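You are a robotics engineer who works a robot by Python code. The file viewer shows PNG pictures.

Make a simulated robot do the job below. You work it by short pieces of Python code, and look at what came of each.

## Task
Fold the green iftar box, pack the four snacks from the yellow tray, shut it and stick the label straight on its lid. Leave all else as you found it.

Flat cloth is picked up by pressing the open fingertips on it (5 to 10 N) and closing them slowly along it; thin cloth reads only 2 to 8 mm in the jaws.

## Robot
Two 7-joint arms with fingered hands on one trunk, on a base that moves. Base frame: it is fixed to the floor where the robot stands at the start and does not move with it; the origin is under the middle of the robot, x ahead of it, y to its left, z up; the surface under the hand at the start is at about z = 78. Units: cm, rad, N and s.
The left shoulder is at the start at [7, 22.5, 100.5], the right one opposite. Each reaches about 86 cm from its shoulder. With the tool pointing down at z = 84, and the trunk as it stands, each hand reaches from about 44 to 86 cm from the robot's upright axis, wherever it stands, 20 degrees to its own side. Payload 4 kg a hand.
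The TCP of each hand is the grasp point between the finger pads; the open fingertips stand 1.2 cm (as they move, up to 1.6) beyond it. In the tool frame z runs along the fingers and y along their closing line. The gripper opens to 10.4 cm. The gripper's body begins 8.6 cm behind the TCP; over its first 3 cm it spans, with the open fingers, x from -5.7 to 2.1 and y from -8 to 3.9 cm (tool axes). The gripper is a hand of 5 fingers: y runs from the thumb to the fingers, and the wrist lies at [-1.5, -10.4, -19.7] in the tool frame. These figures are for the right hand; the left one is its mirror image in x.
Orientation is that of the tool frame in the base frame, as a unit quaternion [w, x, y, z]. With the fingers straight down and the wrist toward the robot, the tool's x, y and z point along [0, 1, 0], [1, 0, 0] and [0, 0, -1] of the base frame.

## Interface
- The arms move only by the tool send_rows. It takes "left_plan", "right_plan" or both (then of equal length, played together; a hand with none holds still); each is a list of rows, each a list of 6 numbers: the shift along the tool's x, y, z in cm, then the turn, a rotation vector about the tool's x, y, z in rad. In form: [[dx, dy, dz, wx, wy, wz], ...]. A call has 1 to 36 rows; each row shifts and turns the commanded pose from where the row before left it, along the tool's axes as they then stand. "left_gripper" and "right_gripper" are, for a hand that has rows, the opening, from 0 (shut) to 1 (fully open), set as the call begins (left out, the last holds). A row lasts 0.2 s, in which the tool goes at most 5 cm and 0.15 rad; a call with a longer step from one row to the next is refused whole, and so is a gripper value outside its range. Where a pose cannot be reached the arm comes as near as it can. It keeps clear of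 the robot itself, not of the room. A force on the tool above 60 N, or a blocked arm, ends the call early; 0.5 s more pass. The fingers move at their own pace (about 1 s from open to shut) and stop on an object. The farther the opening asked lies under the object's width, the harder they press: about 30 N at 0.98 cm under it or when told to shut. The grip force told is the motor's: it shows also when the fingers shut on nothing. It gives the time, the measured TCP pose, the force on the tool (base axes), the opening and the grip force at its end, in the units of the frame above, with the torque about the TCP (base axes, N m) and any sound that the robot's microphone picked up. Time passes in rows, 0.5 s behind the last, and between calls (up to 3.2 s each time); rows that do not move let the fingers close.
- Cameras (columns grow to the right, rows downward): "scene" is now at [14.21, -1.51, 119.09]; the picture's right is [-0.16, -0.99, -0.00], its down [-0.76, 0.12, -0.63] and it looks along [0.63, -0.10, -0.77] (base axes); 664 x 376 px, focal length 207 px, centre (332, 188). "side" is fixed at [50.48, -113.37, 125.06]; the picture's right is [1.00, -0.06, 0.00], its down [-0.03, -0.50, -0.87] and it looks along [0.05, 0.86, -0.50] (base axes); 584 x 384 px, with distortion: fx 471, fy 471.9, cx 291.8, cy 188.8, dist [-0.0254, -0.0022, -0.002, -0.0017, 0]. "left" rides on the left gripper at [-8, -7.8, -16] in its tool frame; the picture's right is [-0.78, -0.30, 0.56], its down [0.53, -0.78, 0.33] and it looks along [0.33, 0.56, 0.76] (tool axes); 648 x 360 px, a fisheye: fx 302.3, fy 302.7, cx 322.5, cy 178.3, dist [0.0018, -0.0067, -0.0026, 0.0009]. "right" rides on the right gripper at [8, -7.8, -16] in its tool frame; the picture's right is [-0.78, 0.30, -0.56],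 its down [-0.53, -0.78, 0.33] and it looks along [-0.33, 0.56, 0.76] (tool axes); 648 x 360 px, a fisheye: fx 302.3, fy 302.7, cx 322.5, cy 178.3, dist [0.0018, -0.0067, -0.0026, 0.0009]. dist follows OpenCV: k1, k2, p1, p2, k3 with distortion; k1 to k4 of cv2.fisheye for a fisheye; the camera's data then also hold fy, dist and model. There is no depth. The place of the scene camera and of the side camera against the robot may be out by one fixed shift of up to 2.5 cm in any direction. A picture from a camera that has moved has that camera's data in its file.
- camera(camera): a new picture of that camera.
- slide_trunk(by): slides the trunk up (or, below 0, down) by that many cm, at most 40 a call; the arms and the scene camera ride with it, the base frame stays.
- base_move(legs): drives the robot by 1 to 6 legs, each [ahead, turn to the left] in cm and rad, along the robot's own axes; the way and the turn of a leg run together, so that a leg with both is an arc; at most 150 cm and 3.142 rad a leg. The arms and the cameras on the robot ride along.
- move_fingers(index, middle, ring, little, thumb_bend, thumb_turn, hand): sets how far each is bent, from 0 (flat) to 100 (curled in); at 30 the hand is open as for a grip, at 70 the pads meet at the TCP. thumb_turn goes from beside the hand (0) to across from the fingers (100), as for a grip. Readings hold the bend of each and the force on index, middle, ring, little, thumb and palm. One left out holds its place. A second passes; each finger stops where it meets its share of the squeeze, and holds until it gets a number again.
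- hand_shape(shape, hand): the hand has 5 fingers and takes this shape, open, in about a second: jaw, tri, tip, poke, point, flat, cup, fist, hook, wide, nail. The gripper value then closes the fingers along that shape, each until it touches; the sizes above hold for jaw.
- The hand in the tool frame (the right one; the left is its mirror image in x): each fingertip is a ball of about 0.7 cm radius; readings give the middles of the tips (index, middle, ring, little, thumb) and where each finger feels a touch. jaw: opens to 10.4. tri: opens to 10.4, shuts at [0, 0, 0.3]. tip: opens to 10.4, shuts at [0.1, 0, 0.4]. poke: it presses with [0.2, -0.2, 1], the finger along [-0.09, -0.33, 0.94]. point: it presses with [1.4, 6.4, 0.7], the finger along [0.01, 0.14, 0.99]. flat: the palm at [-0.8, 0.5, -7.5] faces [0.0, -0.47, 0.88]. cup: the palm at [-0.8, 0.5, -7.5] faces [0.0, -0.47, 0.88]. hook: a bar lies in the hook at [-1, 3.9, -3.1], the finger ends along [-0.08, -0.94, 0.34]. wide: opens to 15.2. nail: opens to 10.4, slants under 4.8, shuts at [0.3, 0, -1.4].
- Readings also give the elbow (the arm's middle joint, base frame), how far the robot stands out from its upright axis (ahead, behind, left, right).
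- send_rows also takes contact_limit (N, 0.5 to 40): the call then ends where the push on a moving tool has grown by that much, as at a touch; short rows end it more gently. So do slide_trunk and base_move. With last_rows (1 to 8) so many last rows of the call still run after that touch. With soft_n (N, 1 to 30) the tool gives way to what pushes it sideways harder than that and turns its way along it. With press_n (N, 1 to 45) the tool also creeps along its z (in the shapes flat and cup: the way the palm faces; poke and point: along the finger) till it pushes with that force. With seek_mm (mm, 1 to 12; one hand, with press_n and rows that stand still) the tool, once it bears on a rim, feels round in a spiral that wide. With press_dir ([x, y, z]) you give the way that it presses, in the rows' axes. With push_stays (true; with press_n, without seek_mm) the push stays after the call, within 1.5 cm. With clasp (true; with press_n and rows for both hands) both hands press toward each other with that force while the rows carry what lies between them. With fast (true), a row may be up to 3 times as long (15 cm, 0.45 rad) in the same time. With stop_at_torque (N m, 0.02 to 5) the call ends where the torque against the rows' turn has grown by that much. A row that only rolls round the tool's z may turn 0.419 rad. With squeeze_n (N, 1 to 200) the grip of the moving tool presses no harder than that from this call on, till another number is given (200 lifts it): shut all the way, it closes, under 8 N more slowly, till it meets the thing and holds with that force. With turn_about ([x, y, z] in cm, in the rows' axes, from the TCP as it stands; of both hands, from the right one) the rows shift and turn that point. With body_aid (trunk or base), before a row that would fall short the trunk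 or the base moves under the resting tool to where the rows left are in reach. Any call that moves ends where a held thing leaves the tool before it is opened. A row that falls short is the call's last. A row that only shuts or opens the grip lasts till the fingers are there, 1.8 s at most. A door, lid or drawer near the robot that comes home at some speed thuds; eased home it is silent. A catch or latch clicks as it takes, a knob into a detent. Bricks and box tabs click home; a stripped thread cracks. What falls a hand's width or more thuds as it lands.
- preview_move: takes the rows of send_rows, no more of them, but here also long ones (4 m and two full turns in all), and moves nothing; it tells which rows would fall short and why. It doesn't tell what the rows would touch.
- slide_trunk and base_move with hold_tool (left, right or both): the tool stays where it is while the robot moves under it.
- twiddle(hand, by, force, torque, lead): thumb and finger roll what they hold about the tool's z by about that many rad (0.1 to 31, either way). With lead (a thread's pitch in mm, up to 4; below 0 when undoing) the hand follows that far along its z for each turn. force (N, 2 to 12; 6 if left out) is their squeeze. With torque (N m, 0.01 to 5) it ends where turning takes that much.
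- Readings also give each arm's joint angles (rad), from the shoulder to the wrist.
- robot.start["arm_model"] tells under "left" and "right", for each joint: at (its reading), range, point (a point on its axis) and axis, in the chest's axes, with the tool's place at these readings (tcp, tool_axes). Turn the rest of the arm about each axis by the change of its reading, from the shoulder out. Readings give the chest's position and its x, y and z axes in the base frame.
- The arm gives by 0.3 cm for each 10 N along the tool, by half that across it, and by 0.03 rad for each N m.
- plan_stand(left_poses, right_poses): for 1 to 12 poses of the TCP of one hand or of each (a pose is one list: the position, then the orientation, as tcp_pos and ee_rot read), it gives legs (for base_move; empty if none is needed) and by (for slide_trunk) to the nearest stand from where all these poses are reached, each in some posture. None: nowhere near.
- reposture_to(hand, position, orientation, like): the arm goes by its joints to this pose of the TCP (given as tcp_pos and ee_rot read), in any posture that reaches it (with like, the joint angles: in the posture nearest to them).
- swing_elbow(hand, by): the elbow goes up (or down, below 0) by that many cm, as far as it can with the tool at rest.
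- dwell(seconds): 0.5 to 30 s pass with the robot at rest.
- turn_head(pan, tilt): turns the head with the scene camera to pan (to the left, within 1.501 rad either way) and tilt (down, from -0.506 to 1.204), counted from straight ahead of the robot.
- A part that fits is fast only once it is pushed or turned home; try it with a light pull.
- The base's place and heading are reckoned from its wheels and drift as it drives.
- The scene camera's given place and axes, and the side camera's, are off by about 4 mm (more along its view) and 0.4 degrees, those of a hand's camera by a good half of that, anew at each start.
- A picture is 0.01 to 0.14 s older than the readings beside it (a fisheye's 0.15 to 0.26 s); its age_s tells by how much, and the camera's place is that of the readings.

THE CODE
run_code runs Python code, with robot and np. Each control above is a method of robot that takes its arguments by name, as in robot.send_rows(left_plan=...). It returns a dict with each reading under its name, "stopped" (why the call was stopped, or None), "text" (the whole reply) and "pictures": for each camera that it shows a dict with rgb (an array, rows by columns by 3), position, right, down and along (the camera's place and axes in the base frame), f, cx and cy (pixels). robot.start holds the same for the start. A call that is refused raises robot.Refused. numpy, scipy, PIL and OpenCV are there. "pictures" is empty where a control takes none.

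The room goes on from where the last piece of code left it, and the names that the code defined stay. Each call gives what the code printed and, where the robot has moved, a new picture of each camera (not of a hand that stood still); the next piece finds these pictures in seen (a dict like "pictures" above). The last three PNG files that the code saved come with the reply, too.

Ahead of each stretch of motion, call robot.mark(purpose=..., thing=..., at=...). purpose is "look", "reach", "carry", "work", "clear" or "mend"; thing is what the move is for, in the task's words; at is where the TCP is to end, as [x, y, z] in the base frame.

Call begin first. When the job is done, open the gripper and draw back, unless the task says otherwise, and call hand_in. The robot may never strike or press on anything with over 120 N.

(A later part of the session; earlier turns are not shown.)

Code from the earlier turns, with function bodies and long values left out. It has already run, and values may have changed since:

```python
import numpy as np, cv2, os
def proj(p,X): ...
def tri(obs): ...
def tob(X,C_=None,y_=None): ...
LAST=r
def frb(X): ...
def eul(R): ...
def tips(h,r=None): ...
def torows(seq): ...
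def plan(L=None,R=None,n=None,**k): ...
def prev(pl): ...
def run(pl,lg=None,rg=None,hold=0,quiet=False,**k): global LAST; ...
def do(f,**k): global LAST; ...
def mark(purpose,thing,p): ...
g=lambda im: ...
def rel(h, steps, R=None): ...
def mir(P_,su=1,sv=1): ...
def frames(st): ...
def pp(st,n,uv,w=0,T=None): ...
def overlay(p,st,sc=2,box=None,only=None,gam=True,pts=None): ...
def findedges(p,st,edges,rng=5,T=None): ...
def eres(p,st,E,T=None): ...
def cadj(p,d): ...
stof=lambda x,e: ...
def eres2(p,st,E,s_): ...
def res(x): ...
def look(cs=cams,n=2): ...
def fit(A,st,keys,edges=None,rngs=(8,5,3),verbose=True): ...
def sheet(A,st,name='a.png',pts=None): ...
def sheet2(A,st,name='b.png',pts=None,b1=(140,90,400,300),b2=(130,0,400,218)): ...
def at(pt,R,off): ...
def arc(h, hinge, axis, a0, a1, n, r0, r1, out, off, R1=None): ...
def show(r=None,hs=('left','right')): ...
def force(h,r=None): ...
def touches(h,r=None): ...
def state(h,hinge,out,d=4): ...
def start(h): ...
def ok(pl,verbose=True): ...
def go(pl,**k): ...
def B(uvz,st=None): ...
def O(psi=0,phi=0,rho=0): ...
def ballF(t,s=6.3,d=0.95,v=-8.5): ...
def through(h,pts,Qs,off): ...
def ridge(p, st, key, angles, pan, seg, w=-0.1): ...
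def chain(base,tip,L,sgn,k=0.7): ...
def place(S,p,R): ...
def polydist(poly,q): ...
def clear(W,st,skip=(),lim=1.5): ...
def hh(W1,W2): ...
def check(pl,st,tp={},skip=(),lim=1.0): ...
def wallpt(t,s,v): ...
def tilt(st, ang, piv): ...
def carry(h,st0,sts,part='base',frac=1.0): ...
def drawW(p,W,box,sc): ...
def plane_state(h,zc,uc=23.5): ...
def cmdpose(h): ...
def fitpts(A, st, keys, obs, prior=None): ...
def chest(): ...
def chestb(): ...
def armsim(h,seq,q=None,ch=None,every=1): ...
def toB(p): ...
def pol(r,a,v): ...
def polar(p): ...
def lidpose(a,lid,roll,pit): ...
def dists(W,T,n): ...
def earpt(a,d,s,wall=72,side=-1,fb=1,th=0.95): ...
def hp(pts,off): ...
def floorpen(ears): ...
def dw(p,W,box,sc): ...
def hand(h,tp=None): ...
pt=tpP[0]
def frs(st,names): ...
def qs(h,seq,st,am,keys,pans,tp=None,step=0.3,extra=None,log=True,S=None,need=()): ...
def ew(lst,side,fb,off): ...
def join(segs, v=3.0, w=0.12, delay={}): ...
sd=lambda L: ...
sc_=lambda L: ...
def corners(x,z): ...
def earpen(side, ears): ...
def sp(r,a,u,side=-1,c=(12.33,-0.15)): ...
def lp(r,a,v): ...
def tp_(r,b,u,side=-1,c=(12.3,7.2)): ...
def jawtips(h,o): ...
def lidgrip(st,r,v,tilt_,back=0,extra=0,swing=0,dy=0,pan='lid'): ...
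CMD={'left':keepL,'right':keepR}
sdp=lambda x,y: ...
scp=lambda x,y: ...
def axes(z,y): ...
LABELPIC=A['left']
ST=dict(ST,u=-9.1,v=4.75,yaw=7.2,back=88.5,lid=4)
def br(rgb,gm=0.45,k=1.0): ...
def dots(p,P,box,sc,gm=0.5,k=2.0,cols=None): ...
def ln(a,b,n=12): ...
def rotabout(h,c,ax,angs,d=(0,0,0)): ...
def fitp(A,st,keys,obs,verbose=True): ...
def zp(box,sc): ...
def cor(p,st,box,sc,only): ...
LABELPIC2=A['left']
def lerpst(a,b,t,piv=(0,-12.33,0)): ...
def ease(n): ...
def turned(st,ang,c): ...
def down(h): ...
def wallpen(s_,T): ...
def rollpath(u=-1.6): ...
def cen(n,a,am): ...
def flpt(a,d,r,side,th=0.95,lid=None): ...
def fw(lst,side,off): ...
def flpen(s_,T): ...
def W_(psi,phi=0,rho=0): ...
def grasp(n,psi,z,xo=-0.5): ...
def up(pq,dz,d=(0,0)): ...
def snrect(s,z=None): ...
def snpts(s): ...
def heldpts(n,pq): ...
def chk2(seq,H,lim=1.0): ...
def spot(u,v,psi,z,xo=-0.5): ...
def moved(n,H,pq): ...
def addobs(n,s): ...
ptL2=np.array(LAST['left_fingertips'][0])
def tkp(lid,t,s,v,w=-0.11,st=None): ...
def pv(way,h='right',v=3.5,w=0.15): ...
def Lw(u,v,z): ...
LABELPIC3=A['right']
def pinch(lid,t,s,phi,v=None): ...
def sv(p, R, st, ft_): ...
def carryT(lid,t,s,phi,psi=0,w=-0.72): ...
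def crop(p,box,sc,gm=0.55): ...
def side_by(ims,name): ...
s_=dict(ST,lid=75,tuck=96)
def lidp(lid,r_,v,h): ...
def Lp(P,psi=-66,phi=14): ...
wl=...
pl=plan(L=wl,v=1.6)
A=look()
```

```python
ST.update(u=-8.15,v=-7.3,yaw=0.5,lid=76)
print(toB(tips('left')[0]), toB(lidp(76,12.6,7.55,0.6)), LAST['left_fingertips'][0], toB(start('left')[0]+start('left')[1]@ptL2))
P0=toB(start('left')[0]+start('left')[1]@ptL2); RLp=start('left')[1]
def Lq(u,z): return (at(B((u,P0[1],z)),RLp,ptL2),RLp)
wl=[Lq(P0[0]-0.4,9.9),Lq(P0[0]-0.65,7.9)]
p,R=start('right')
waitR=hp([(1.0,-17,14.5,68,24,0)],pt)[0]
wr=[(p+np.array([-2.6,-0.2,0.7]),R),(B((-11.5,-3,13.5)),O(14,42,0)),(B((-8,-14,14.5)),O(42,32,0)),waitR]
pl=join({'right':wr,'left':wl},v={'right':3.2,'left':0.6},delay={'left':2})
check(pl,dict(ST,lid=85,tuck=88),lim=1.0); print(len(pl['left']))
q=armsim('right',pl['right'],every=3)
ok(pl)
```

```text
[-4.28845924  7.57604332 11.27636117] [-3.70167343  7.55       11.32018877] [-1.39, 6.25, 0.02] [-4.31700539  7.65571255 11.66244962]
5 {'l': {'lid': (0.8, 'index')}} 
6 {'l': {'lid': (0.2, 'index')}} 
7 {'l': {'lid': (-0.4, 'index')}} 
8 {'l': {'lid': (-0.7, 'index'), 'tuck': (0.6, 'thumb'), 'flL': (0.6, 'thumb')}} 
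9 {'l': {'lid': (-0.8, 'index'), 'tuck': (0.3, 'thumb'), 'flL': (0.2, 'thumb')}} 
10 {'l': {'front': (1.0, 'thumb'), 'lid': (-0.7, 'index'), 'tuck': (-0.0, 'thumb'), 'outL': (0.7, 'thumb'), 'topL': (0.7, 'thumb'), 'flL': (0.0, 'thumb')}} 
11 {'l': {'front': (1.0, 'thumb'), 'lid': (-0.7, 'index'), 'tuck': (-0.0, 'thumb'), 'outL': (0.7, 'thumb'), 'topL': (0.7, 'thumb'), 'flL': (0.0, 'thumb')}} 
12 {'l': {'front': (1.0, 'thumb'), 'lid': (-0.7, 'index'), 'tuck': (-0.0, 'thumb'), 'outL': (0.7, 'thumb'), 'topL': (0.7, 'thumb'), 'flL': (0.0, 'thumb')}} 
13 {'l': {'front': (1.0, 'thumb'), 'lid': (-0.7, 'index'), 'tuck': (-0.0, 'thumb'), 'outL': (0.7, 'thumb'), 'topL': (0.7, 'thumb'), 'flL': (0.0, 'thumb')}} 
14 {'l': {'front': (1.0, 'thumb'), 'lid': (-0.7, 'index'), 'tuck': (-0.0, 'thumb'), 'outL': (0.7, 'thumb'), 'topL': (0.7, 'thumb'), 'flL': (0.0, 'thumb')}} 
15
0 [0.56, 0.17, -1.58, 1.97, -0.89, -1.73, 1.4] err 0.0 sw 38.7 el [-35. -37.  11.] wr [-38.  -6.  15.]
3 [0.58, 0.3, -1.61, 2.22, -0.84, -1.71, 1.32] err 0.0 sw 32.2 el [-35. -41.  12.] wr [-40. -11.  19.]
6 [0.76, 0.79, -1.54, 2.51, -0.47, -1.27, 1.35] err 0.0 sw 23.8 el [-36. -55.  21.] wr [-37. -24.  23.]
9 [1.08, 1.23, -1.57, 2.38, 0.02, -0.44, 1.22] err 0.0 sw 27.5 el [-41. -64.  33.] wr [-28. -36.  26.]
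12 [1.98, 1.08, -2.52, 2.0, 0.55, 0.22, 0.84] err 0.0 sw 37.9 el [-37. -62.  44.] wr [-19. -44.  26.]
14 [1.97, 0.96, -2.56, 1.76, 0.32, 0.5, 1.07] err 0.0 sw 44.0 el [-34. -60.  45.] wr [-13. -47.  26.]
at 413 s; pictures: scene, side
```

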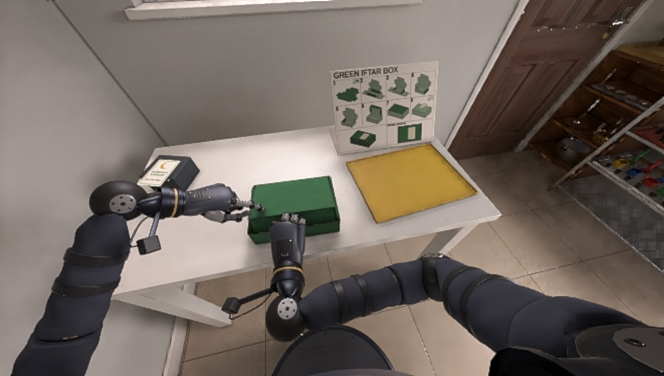

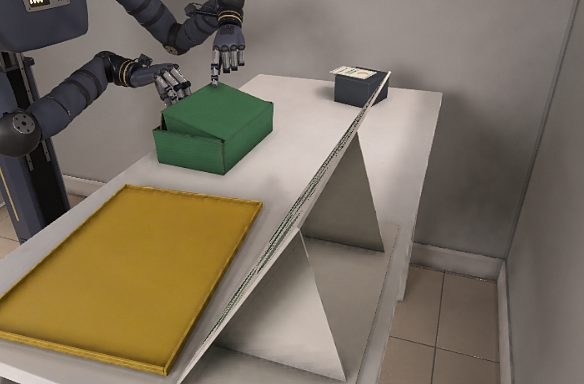

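```python
def Lq(u,z,phi): R=O(-66.9,phi,0); return (at(B((u,P0[1],z)),R,ptL2),R)
wl=[Lq(P0[0]-0.4,9.9,11),Lq(P0[0]-0.65,7.9,8)]
wr=[(p+np.array([-2.3,0,1.0]),R),(B((-10.0,1.0,15.0)),O(6,42,0)),(B((-5,-6,17.5)),O(28,34,0)),(B((-2,-16,15.5)),O(52,28,0)),waitR]
pl=join({'right':wr,'left':wl},v={'right':3.2,'left':0.6},delay={'left':2})
check(pl,dict(ST,lid=85,tuck=88),lim=0.9,skip=('lid',)); print(len(pl['left']))
check({'right':pl['right']},dict(ST,lid=76),lim=1.2)
q=armsim('right',pl['right'],every=2)
print(ok(pl))
```

```text
8 {'l': {'tuck': (0.5, 'thumb'), 'flL': (0.6, 'thumb')}} 
9 {'l': {'tuck': (0.2, 'thumb'), 'flL': (0.3, 'thumb')}} 
10 {'l': {'tuck': (0.2, 'thumb'), 'flL': (0.3, 'thumb')}} 
11 {'l': {'tuck': (0.2, 'thumb'), 'flL': (0.3, 'thumb')}} 
12 {'l': {'tuck': (0.2, 'thumb'), 'flL': (0.3, 'thumb')}} 
13 {'l': {'tuck': (0.2, 'thumb'), 'flL': (0.3, 'thumb')}} 
14 {'l': {'tuck': (0.2, 'thumb'), 'flL': (0.3, 'thumb')}} 
15
0 [0.56, 0.17, -1.58, 1.97, -0.89, -1.73, 1.4] err 0.0 sw 38.7 el [-35. -37.  11.] wr [-38.  -6.  15.]
2 [0.56, 0.18, -1.6, 2.08, -0.89, -1.78, 1.32] err 0.0 sw 35.8 el [-35. -37.  11.] wr [-40.  -7.  17.]
4 [0.64, 0.27, -1.48, 2.28, -0.67, -1.71, 1.2] err 0.0 sw 30.3 el [-33. -40.  13.] wr [-38. -11.  23.]
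6 [0.77, 0.57, -1.32, 2.41, -0.25, -1.38, 1.16] err 0.0 sw 26.8 el [-32. -50.  18.] wr [-33. -20.  27.]
8 [0.9, 0.92, -1.25, 2.36, 0.17, -0.86, 1.06] err 0.0 sw 28.1 el [-35. -58.  26.] wr [-27. -29.  28.]
10 [1.19, 1.15, -1.51, 2.18, 0.72, -0.33, 0.61] err 0.0 sw 33.1 el [-38. -63.  33.] wr [-21. -37.  28.]
12 [2.03, 0.98, -2.57, 1.96, 0.74, 0.25, 0.74] err 0.0 sw 39.0 el [-35. -60.  46.] wr [-17. -43.  27.]
14 [1.96, 0.96, -2.56, 1.76, 0.31, 0.5, 1.07] err 0.0 sw 44.0 el [-34. -60.  45.] wr [-13. -47.  26.]
True
at 413 s; pictures: scene, side
```

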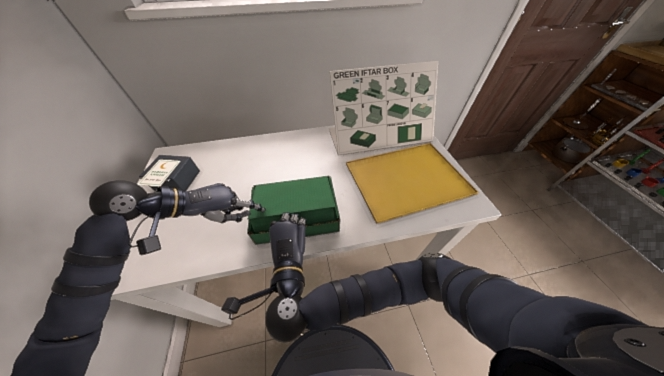

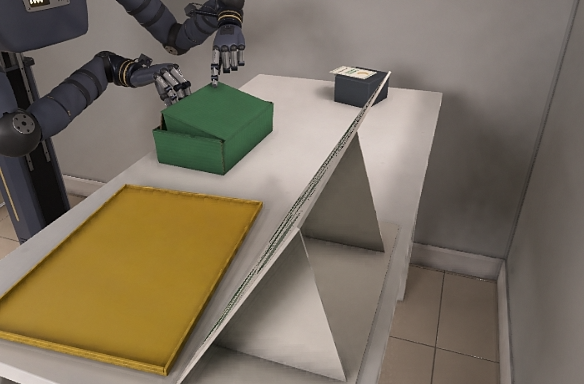

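```python
waitR=hp([(1.0,-13.5,15.5,50,20,0)],pt)[0]
wr=[(p+np.array([-2.3,0,1.0]),R),(B((-9.8,1.0,15.0)),O(6,41,0)),(B((-5,-6,17.0)),O(26,32,0)),waitR]
pl=join({'right':wr,'left':wl},v={'right':3.0,'left':0.6},delay={'left':2})
mark('work','lid of the green iftar box',wl[-1][0])
r=go(pl)
A=look(); s_=dict(ST,lid=91,tuck=87); sheet(A,s_); sheet2(A,s_)
```

```text
t: 416.2
right p [ -9.73 -26.08  13.19] eul [50.6 19.8  0. ] F [ 0.1  0.4 -0.4] w 4.54 ff [0.0, 0.0, 0.0, 0.0, 0.0, 0.0] q [1.12, 1.17, -1.4, 2.09, 1.23, -0.46, 0.08] el [-39. -63.  33.]
   tips [[-10.0, -25.54, 12.86], [-8.56, -26.39, 13.08], [-7.46, -27.7, 13.45], [-6.35, -28.71, 14.67], [-12.49, -30.79, 11.06]] touch {}
left p [-14.39   6.69   7.08] eul [-66.3   6.1   0.2] F [ 0.1 -0.   1.4] w 9.6 ff [1.2, 0.1, 0.0, 0.0, 0.0, 0.1] q [0.26, 0.63, -0.23, 2.02, 1.19, -1.42, -0.6] el [-44.  31.  13.]
   tips [[-13.17, 0.44, 7.72], [-14.13, 8.22, 12.7], [-12.79, 9.18, 13.14], [-11.64, 9.66, 13.7], [-14.88, 3.61, 10.05]] touch {0: [-13.19, 0.41, 7.17]}
at 416 s; pictures: scene, right, left, side, a.png, b.png
```

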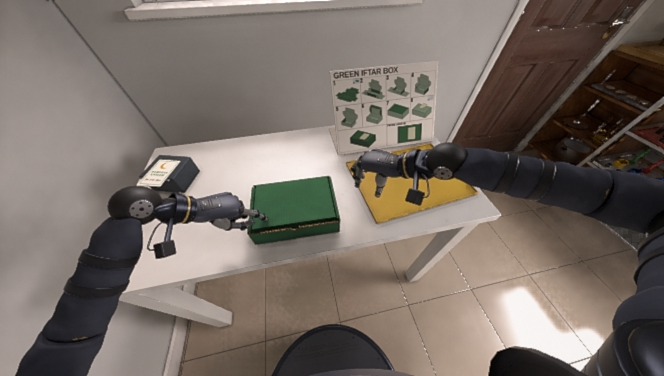

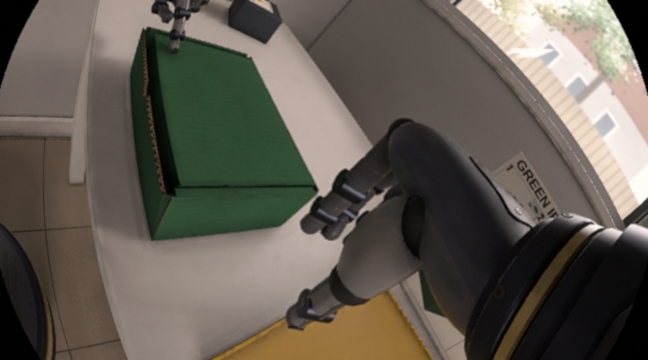

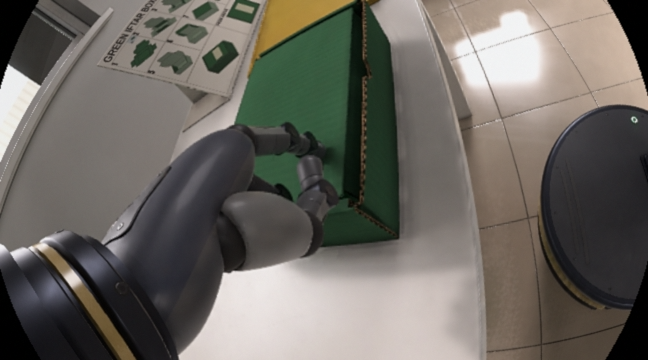

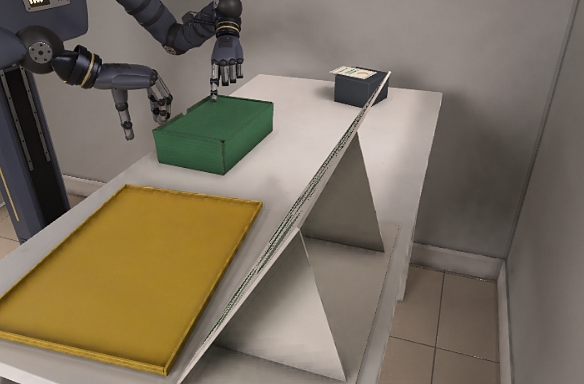

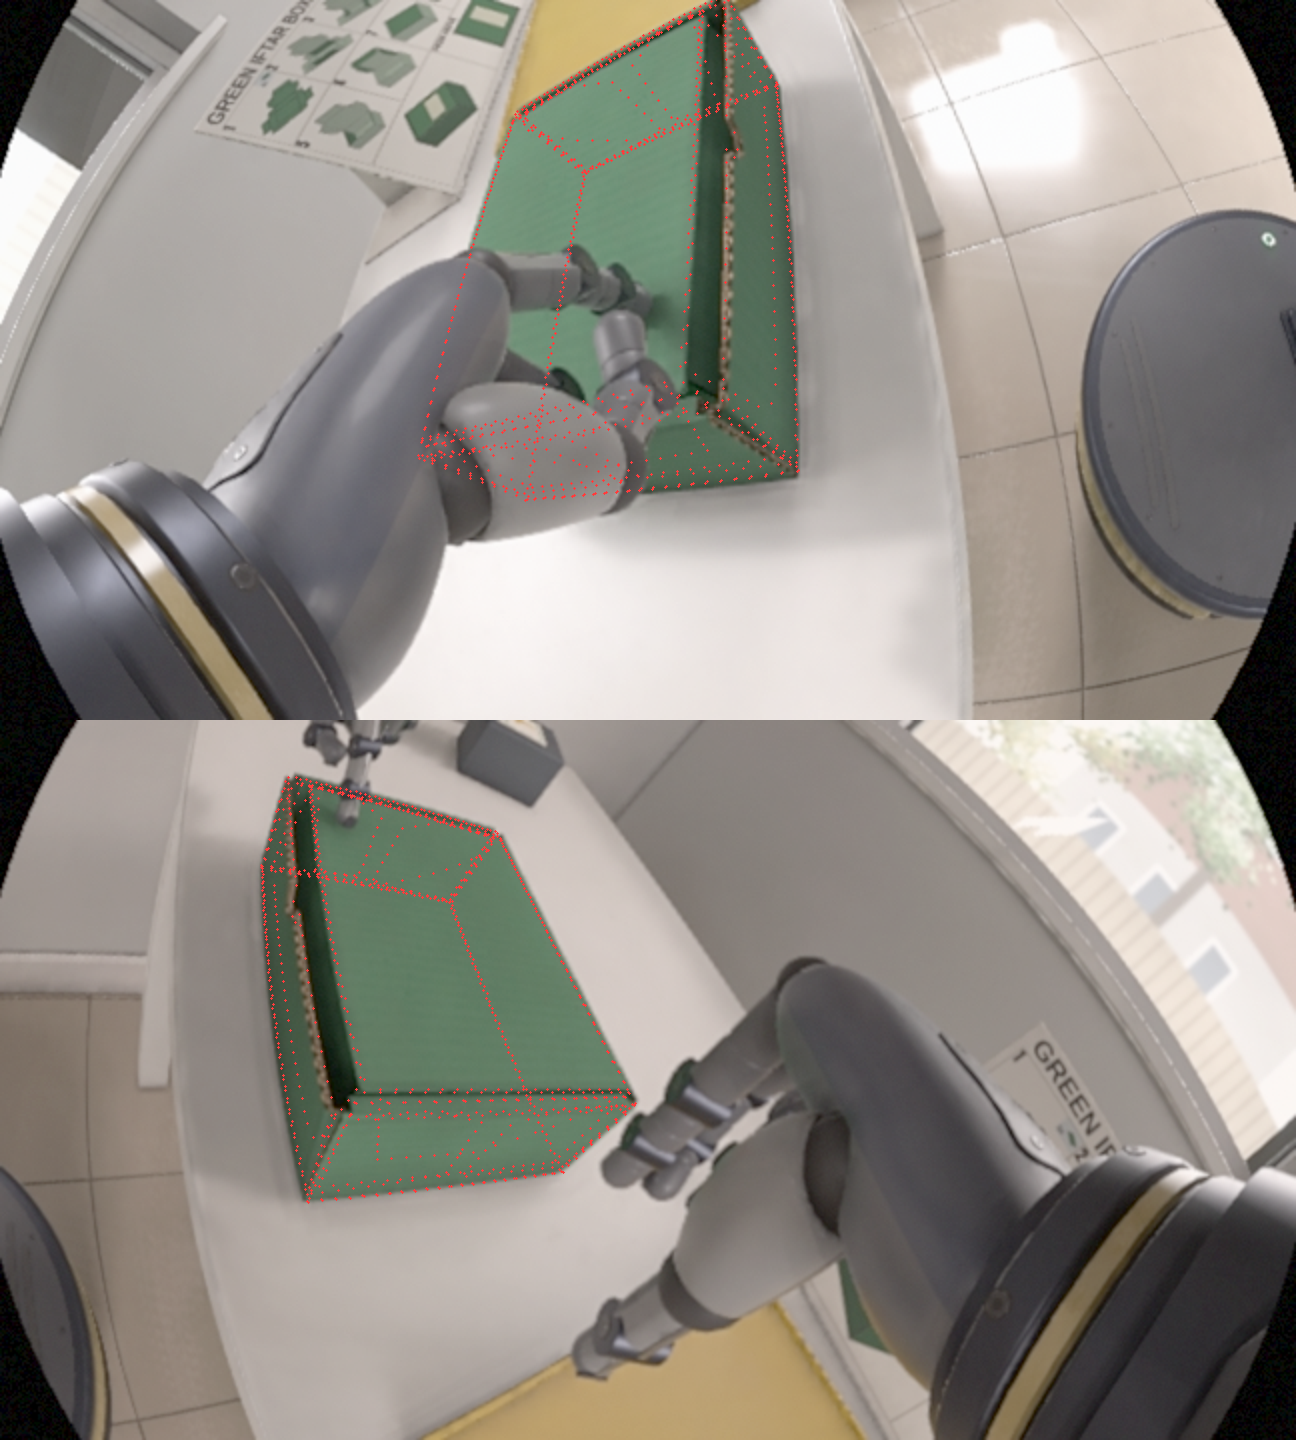

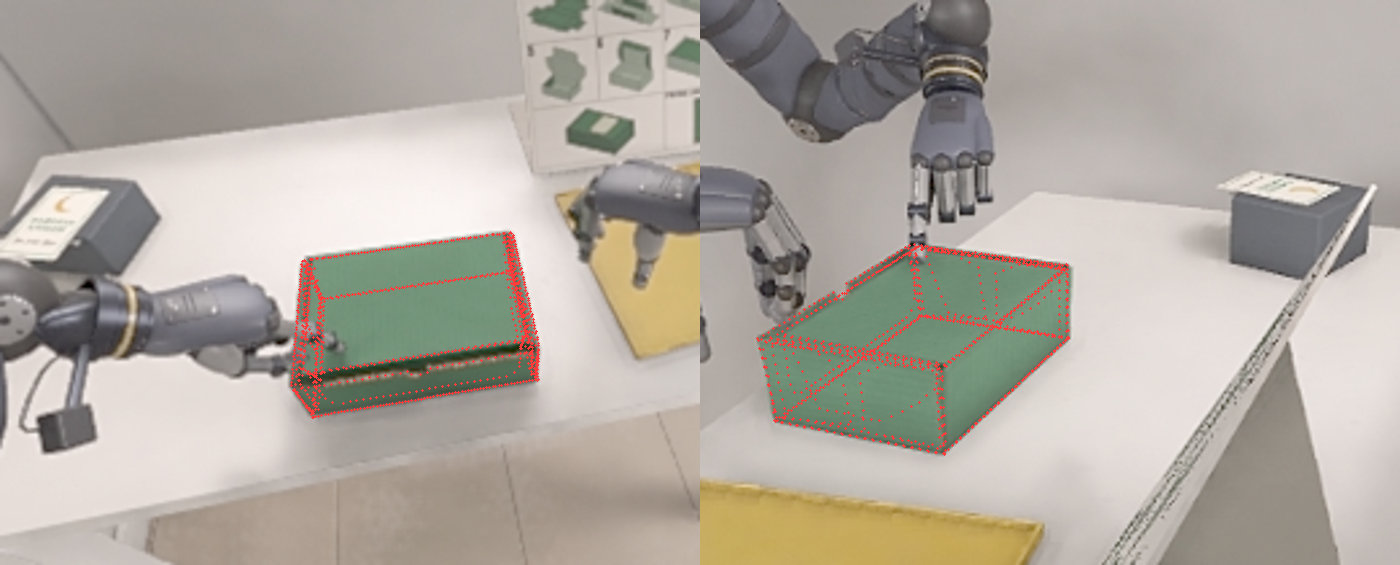

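```python
p,R=start('left')
pl={'left':[(p+np.array([0,0,-0.25*i]),R) for i in range(4)]}
r=run(pl,hold=2,contact_limit=5)
print(r['stopped'])
A=look(); s_=dict(ST,lid=95,tuck=85); sheet(A,s_)
```

```text
t: 417.5 | stopped in row 4 (left hand): the force on the tool changed by as much as was asked; the commanded pose now lies on the row's line, as far along as the tool got
left p [-14.36   6.46   6.55] eul [-66.3   6.8   0.2] F [-1.3  0.4  0.7] w 0.0 ff [0.7, 0.1, 0.1, 0.0, 0.1, 0.0] q [0.24, 0.63, -0.22, 2.02, 1.2, -1.4, -0.61] el [-44.  31.  13.]
   tips [[-13.12, 0.08, 7.34], [-14.13, 8.06, 12.15], [-12.79, 9.02, 12.59], [-11.64, 9.5, 13.15], [-14.87, 3.42, 9.55]] touch {0: [-13.04, 0.09, 6.73]}
stopped in row 4 (left hand): the force on the tool changed by as much as was asked; the commanded pose now lies on the row's line, as far along as the tool got
at 418 s; pictures: scene, left, side, a.png
```

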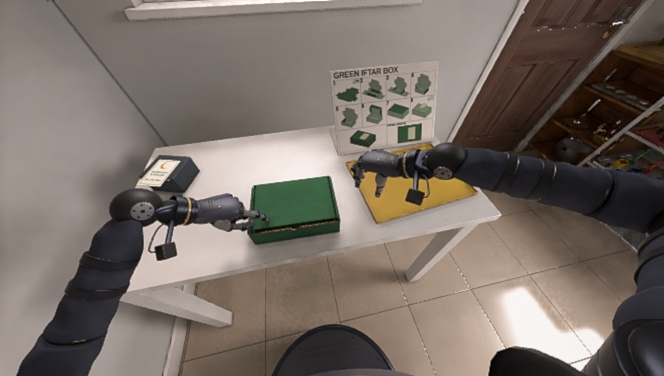

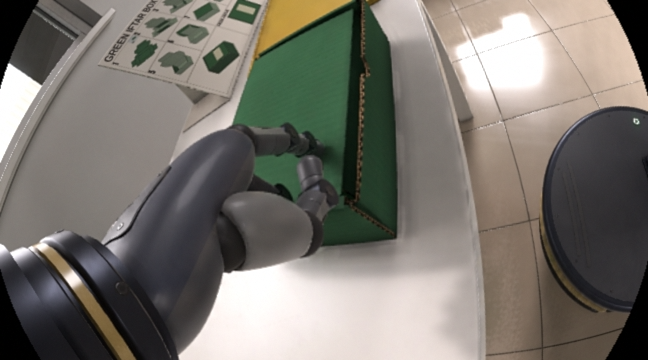

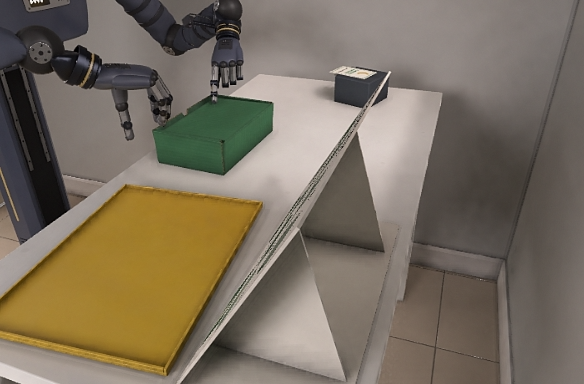

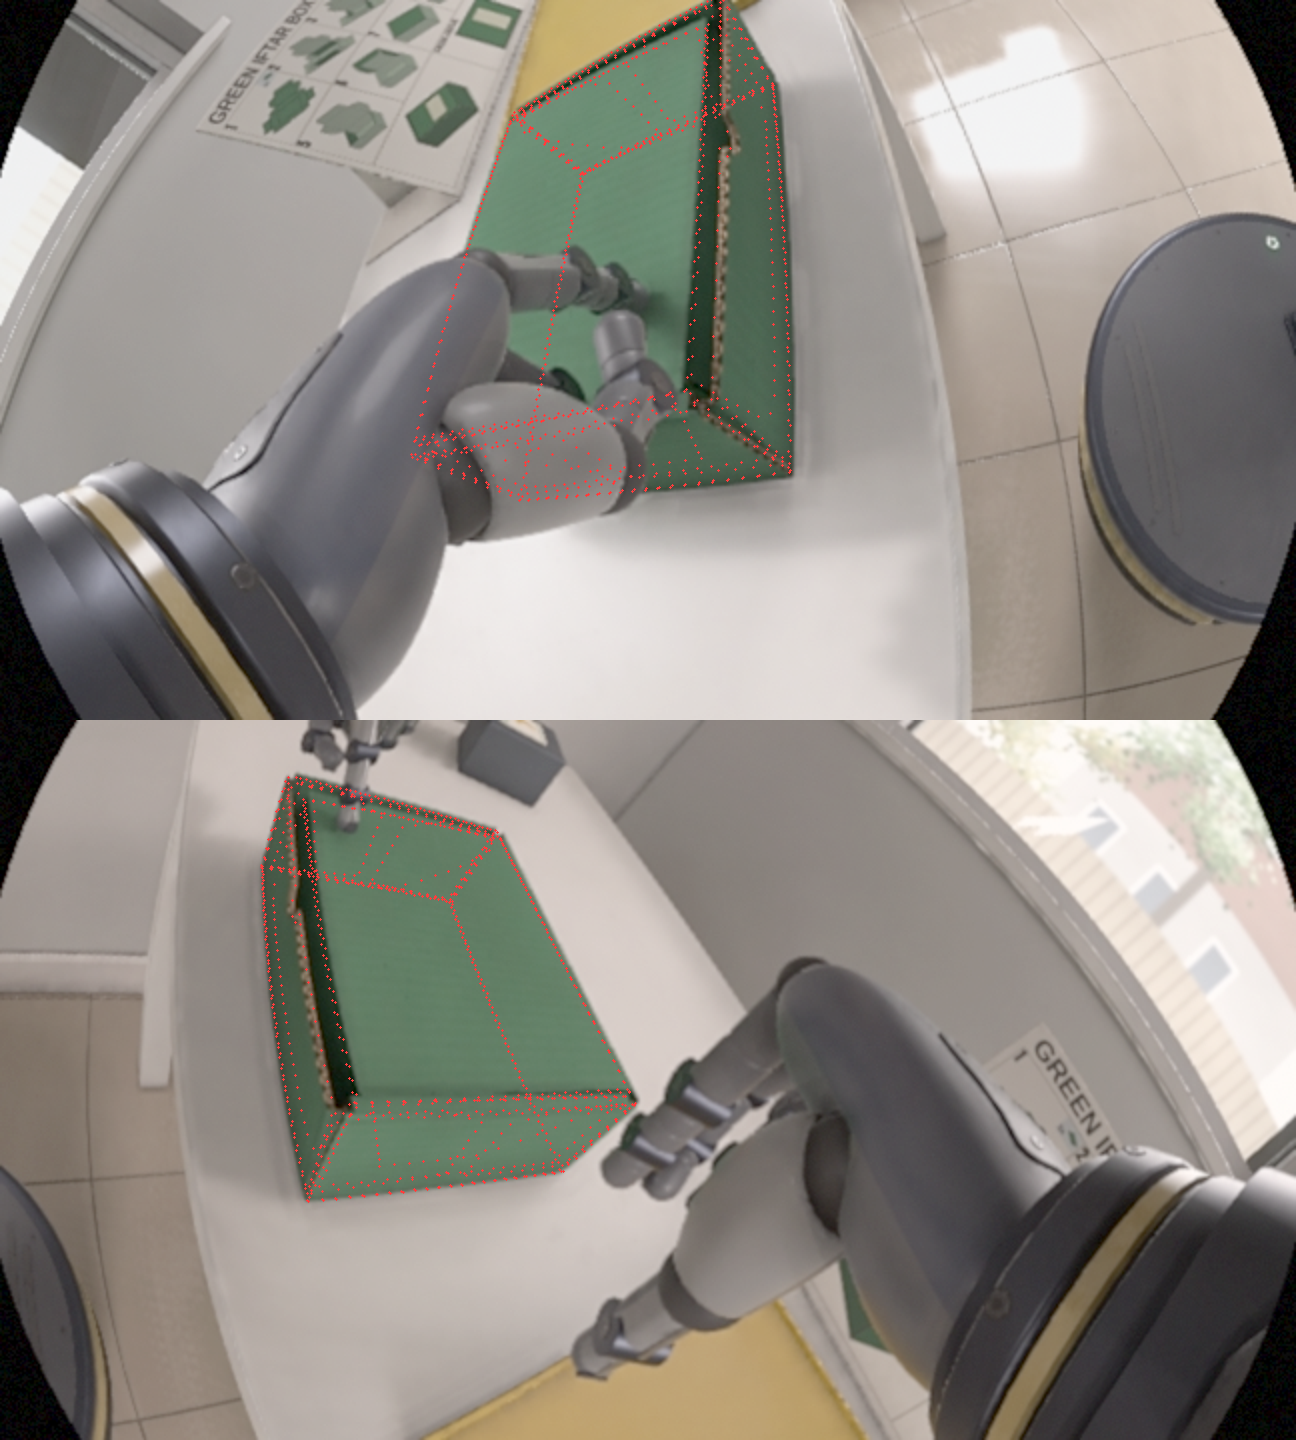

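```python
ST.update(lid=94,tuck=85)
Lc=np.array([[11,36,7.3]])
ims=[]
def around(p,c,hw,hh_,sc,gm=0.8):
    u,v=proj(p,frb(np.array([c])))[0]; box=(int(u-hw),int(v-hh_),int(u+hw),int(v+hh_)); print(box,tob(np.array(p['position'])).round(1))
    return crop(p,box,sc,gm),box
i1,b1=around(LABELPIC,Lc[0],70,60,5); i2,b2=around(LABELPIC2,Lc[0],70,60,5)
side_by([i1,i2],'c.png')
i3,b3=around(A['scene'],Lc[0],35,30,10); i4,b4=around(A['side'],Lc[0],35,30,10)
side_by([i3,i4],'d.png')
i5,b5=around(LABELPIC3,Lc[0],70,60,5); i6,b6=around(A['right'],Lc[0],50,43,7)
side_by([i5,i6],'e.png')
```

```text
(7, 2, 147, 122) [ 6.6 30.9 26.8]
(20, -2, 160, 117) [-1.8 30.  29. ]
(123, 143, 193, 203) [-45.  -12.7  56.1]
(317, 41, 387, 101) [ 44.7 -92.8  45.9]
(-59, 30, 80, 150) [-1.9  2.6 46.6]
(201, -46, 301, 39) [-24.3 -31.1  25.7]
at 418 s; pictures: c.png, d.png, e.png
```

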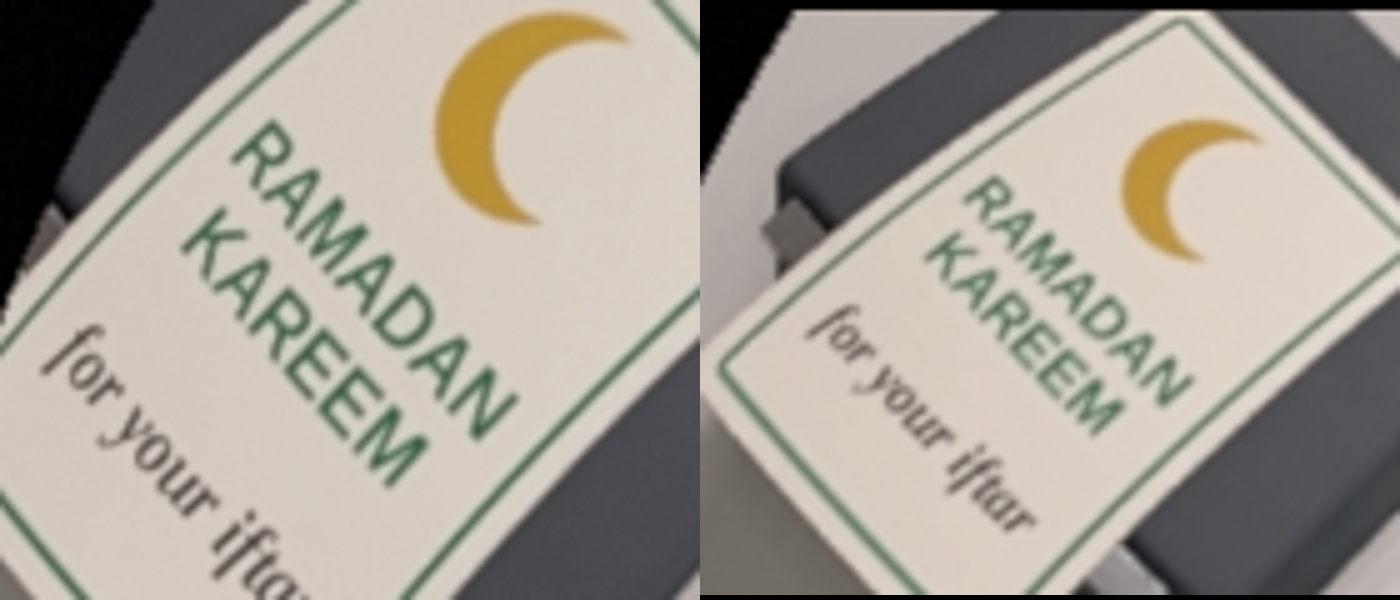

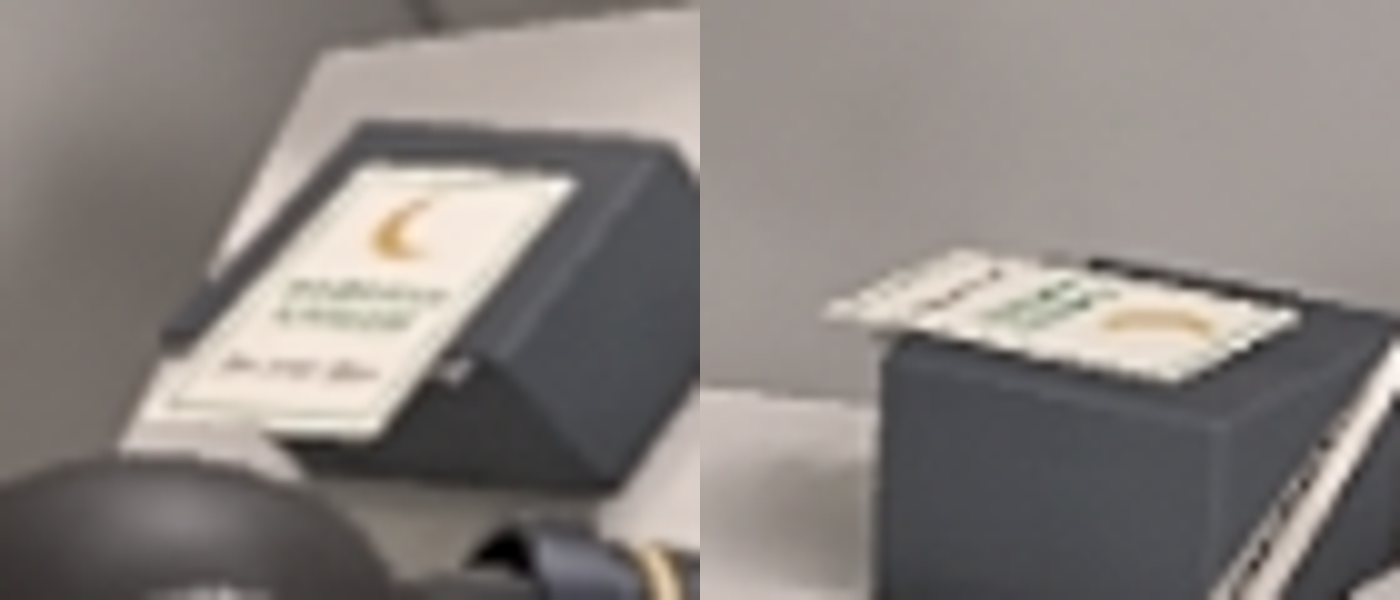

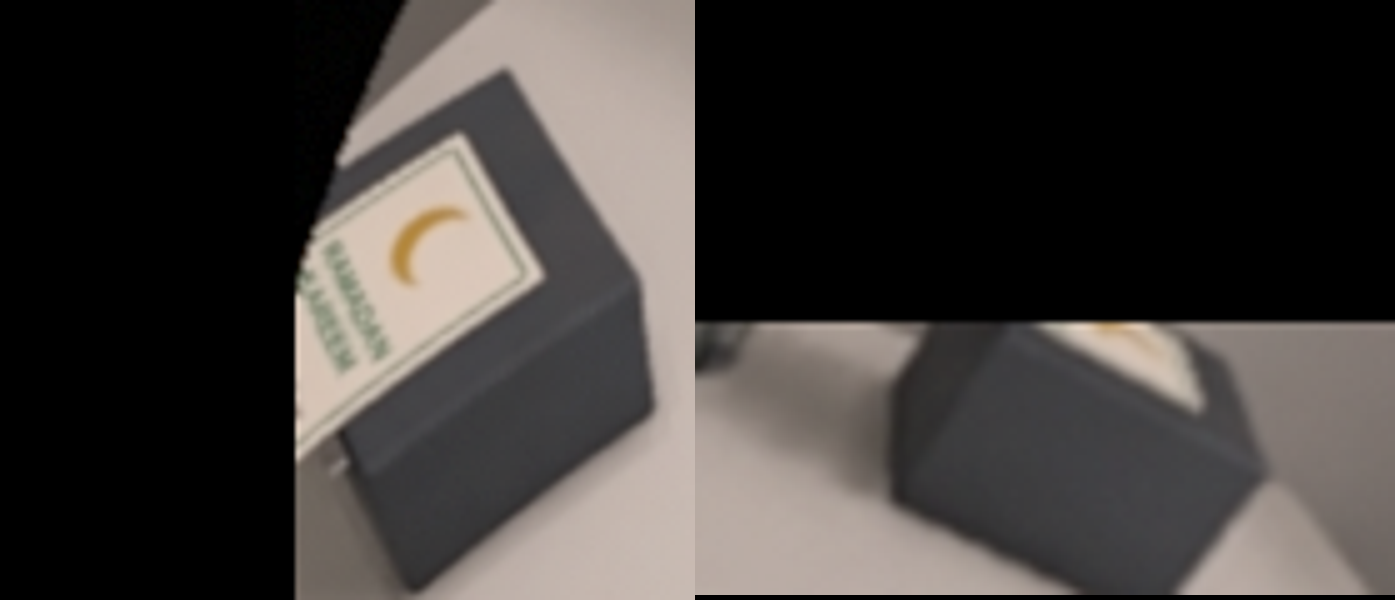

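```python
side_by([crop(LABELPIC,(0,0,200,180),4,0.8),crop(LABELPIC2,(0,0,200,180),4,0.8)],'c.png')
side_by([crop(A['right'],(215,0,295,50),9,0.7)],'d.png')
```

```text
at 418 s; pictures: c.png, d.png
```

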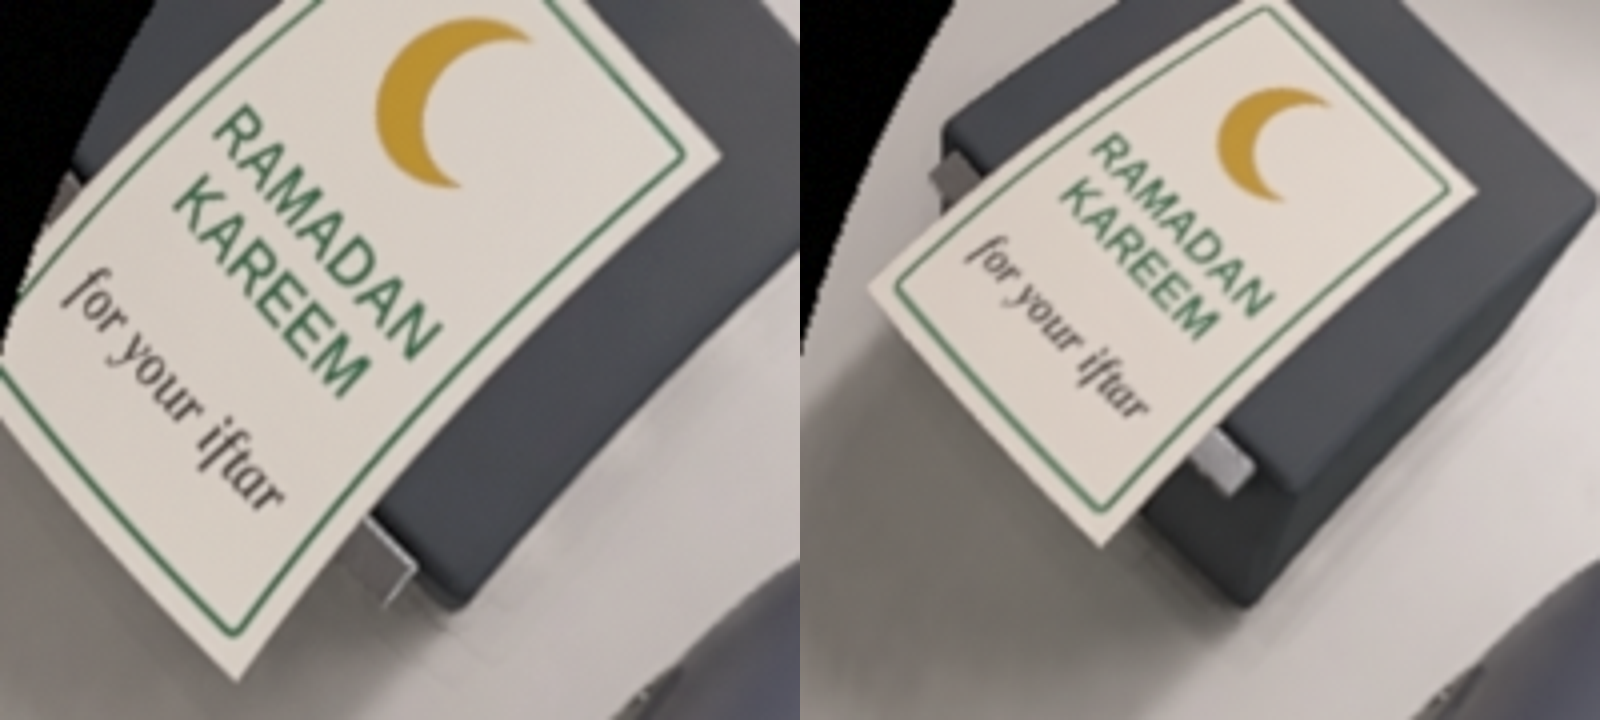

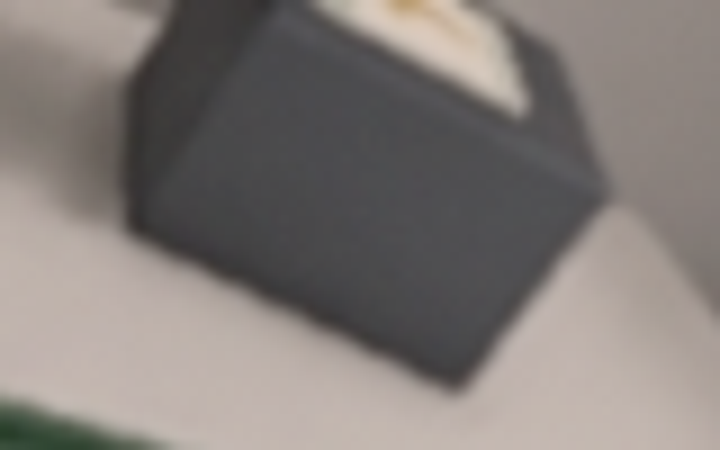

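```python
def c1(x,y): return (LABELPIC,(x/4-0.5,y/4-0.5))
def c2(x,y): return (LABELPIC2,((x-800)/4-0.5,y/4-0.5))
def cs(x,y): return (A['scene'],(b3[0]+x/10-0.5,b3[1]+y/10-0.5))
def cd(x,y): return (A['side'],(b4[0]+(x-700)/10-0.5,b4[1]+y/10-0.5))
def c3(x,y): return (LABELPIC3,(b5[0]+x/5-0.5,b5[1]+y/5-0.5))
pts={'NR':[c1(238,683),c2(1101,548),cs(376,442),cd(820,316)],
 'NL':[c2(867,287),cs(132,418),cd(955,250)],
 'FR':[c1(722,155),c2(1478,190),cs(582,180),cd(1178,382),c3(545,275)],
 'FL':[cs(358,163),cd(1305,312),c3(461,131)],
 'barRf':[c1(385,607),c2(1230,497)],'barRb':[c1(417,566),c2(1256,466)],
 'cres1':[c1(535,42),c2(1333,107),c3(470,216)],'cres2':[c1(463,187),c2(1287,201),c3(420,286)],
 'M':[c1(345,397),c2(1202,341)],'f':[c1(62,305),c2(965,262)],'r':[c1(284,497),c2(1150,408)],'R':[c1(212,135),c2(1090,155)],
 'dNR':[c1(465,607),c2(1297,490),c3(372,476)],'dFR':[c2(1598,203),c3(638,281),cs(660,143),cd(1222,425)]}
LB={}
for k,o in pts.items():
    X,e=tri(o); LB[k]=tob(X); hc=[x for x in o if x[0] is LABELPIC or x[0] is LABELPIC2 or x[0] is LABELPIC3]
    print(k,LB[k].round(2),e, tob(tri(hc)[0]).round(2) if len(hc)>1 else '')
print(np.linalg.norm(LB['NR']-LB['NL']),np.linalg.norm(LB['FR']-LB['FL']),np.linalg.norm(LB['NR']-LB['FR']),np.linalg.norm(LB['NL']-LB['FL']))
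```

```text
NR [ 4.9  33.63  7.18] [0.17, 0.12, 0.16, 0.21] [ 4.93 33.69  7.48]
NL [ 6.71 40.71  7.59] [0.11, 0.19, 0.25] 
FR [15.96 30.73  7.34] [0.25, 0.14, 0.44, 0.12, 0.1] [15.97 30.88  7.21]
FL [17.76 37.85  7.72] [0.26, 0.24, 0.08] 
barRf [ 6.95 31.98  7.33] [0.1, 0.1] [ 6.95 31.98  7.33]
barRb [ 7.71 31.8   7.35] [0.09, 0.09] [ 7.71 31.8   7.35]
cres1 [15.75 34.82  7.39] [0.12, 0.19, 0.07] [15.75 34.82  7.39]
cres2 [13.06 34.29  7.31] [0.13, 0.13, 0.02] [13.06 34.29  7.31]
M [ 9.35 34.07  7.41] [0.14, 0.14] [ 9.35 34.07  7.41]
f [ 8.29 39.34  7.5 ] [0.14, 0.14] [ 8.29 39.34  7.5 ]
r [ 7.62 34.21  7.53] [0.11, 0.11] [ 7.62 34.21  7.53]
R [11.68 38.65  7.31] [0.18, 0.18] [11.68 38.65  7.31]
dNR [ 7.72 30.81  7.02] [0.21, 0.11, 0.12] [ 7.72 30.81  7.02]
dFR [17.72 28.18  7.17] [0.19, 0.06, 0.27, 0.09] [17.77 28.2   6.94]
7.316574444674023 7.358935619808605 11.44233633974106 11.415633144264296
at 418 s; pictures: none, as the robot has not moved
```

```python
CMD['left']=None
p,R=start('left')
aL=np.radians(-14.6); eL=np.array([np.cos(aL),np.sin(aL),0]); nL=np.array([-eL[1],eL[0],0])
NM=(LB['NR']+LB['NL'])/2; NM[2]=7.42
RG=W_(-14.6,63,0)
gL=(NM+1.3*eL-RG@np.array([0,-0.1,0.3]),RG)
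preL=(gL[0]-6.5*eL+np.array([0,0,0.8]),RG)
print(gL[0],preL[0])
mark('clear','lid of the green iftar box',p+np.array([0,1.0,2.6]))
pl={'left':[(p,R),(p+np.array([0,0.1,0.7]),R),(p+np.array([0,0.4,1.6]),R),(p+np.array([0,1.0,2.6]),R)]}
r=go(pl)
A=look(); s_=dict(ST,lid=92,tuck=85); sheet(A,s_); sheet2(A,s_)
```

```text
[ 6.84542628 36.89944332  7.6452978 ] [ 0.55531667 38.53789415  8.4452978 ]
t: 418.5
left p [-14.3    7.56   9.25] eul [-66.3   6.5   0.2] F [0.1 0.6 0.4] w 9.61 ff [0.0, 0.1, 0.0, 0.0, 0.0, 0.1] q [0.28, 0.66, -0.2, 2.04, 1.24, -1.44, -0.58] el [-44.  32.  14.]
   tips [[-13.14, 1.35, 9.99], [-14.06, 9.14, 14.86], [-12.69, 10.12, 15.36], [-11.58, 10.58, 15.86], [-14.81, 4.51, 12.24]] touch {}
at 419 s; pictures: scene, left, side, a.png, b.png
```

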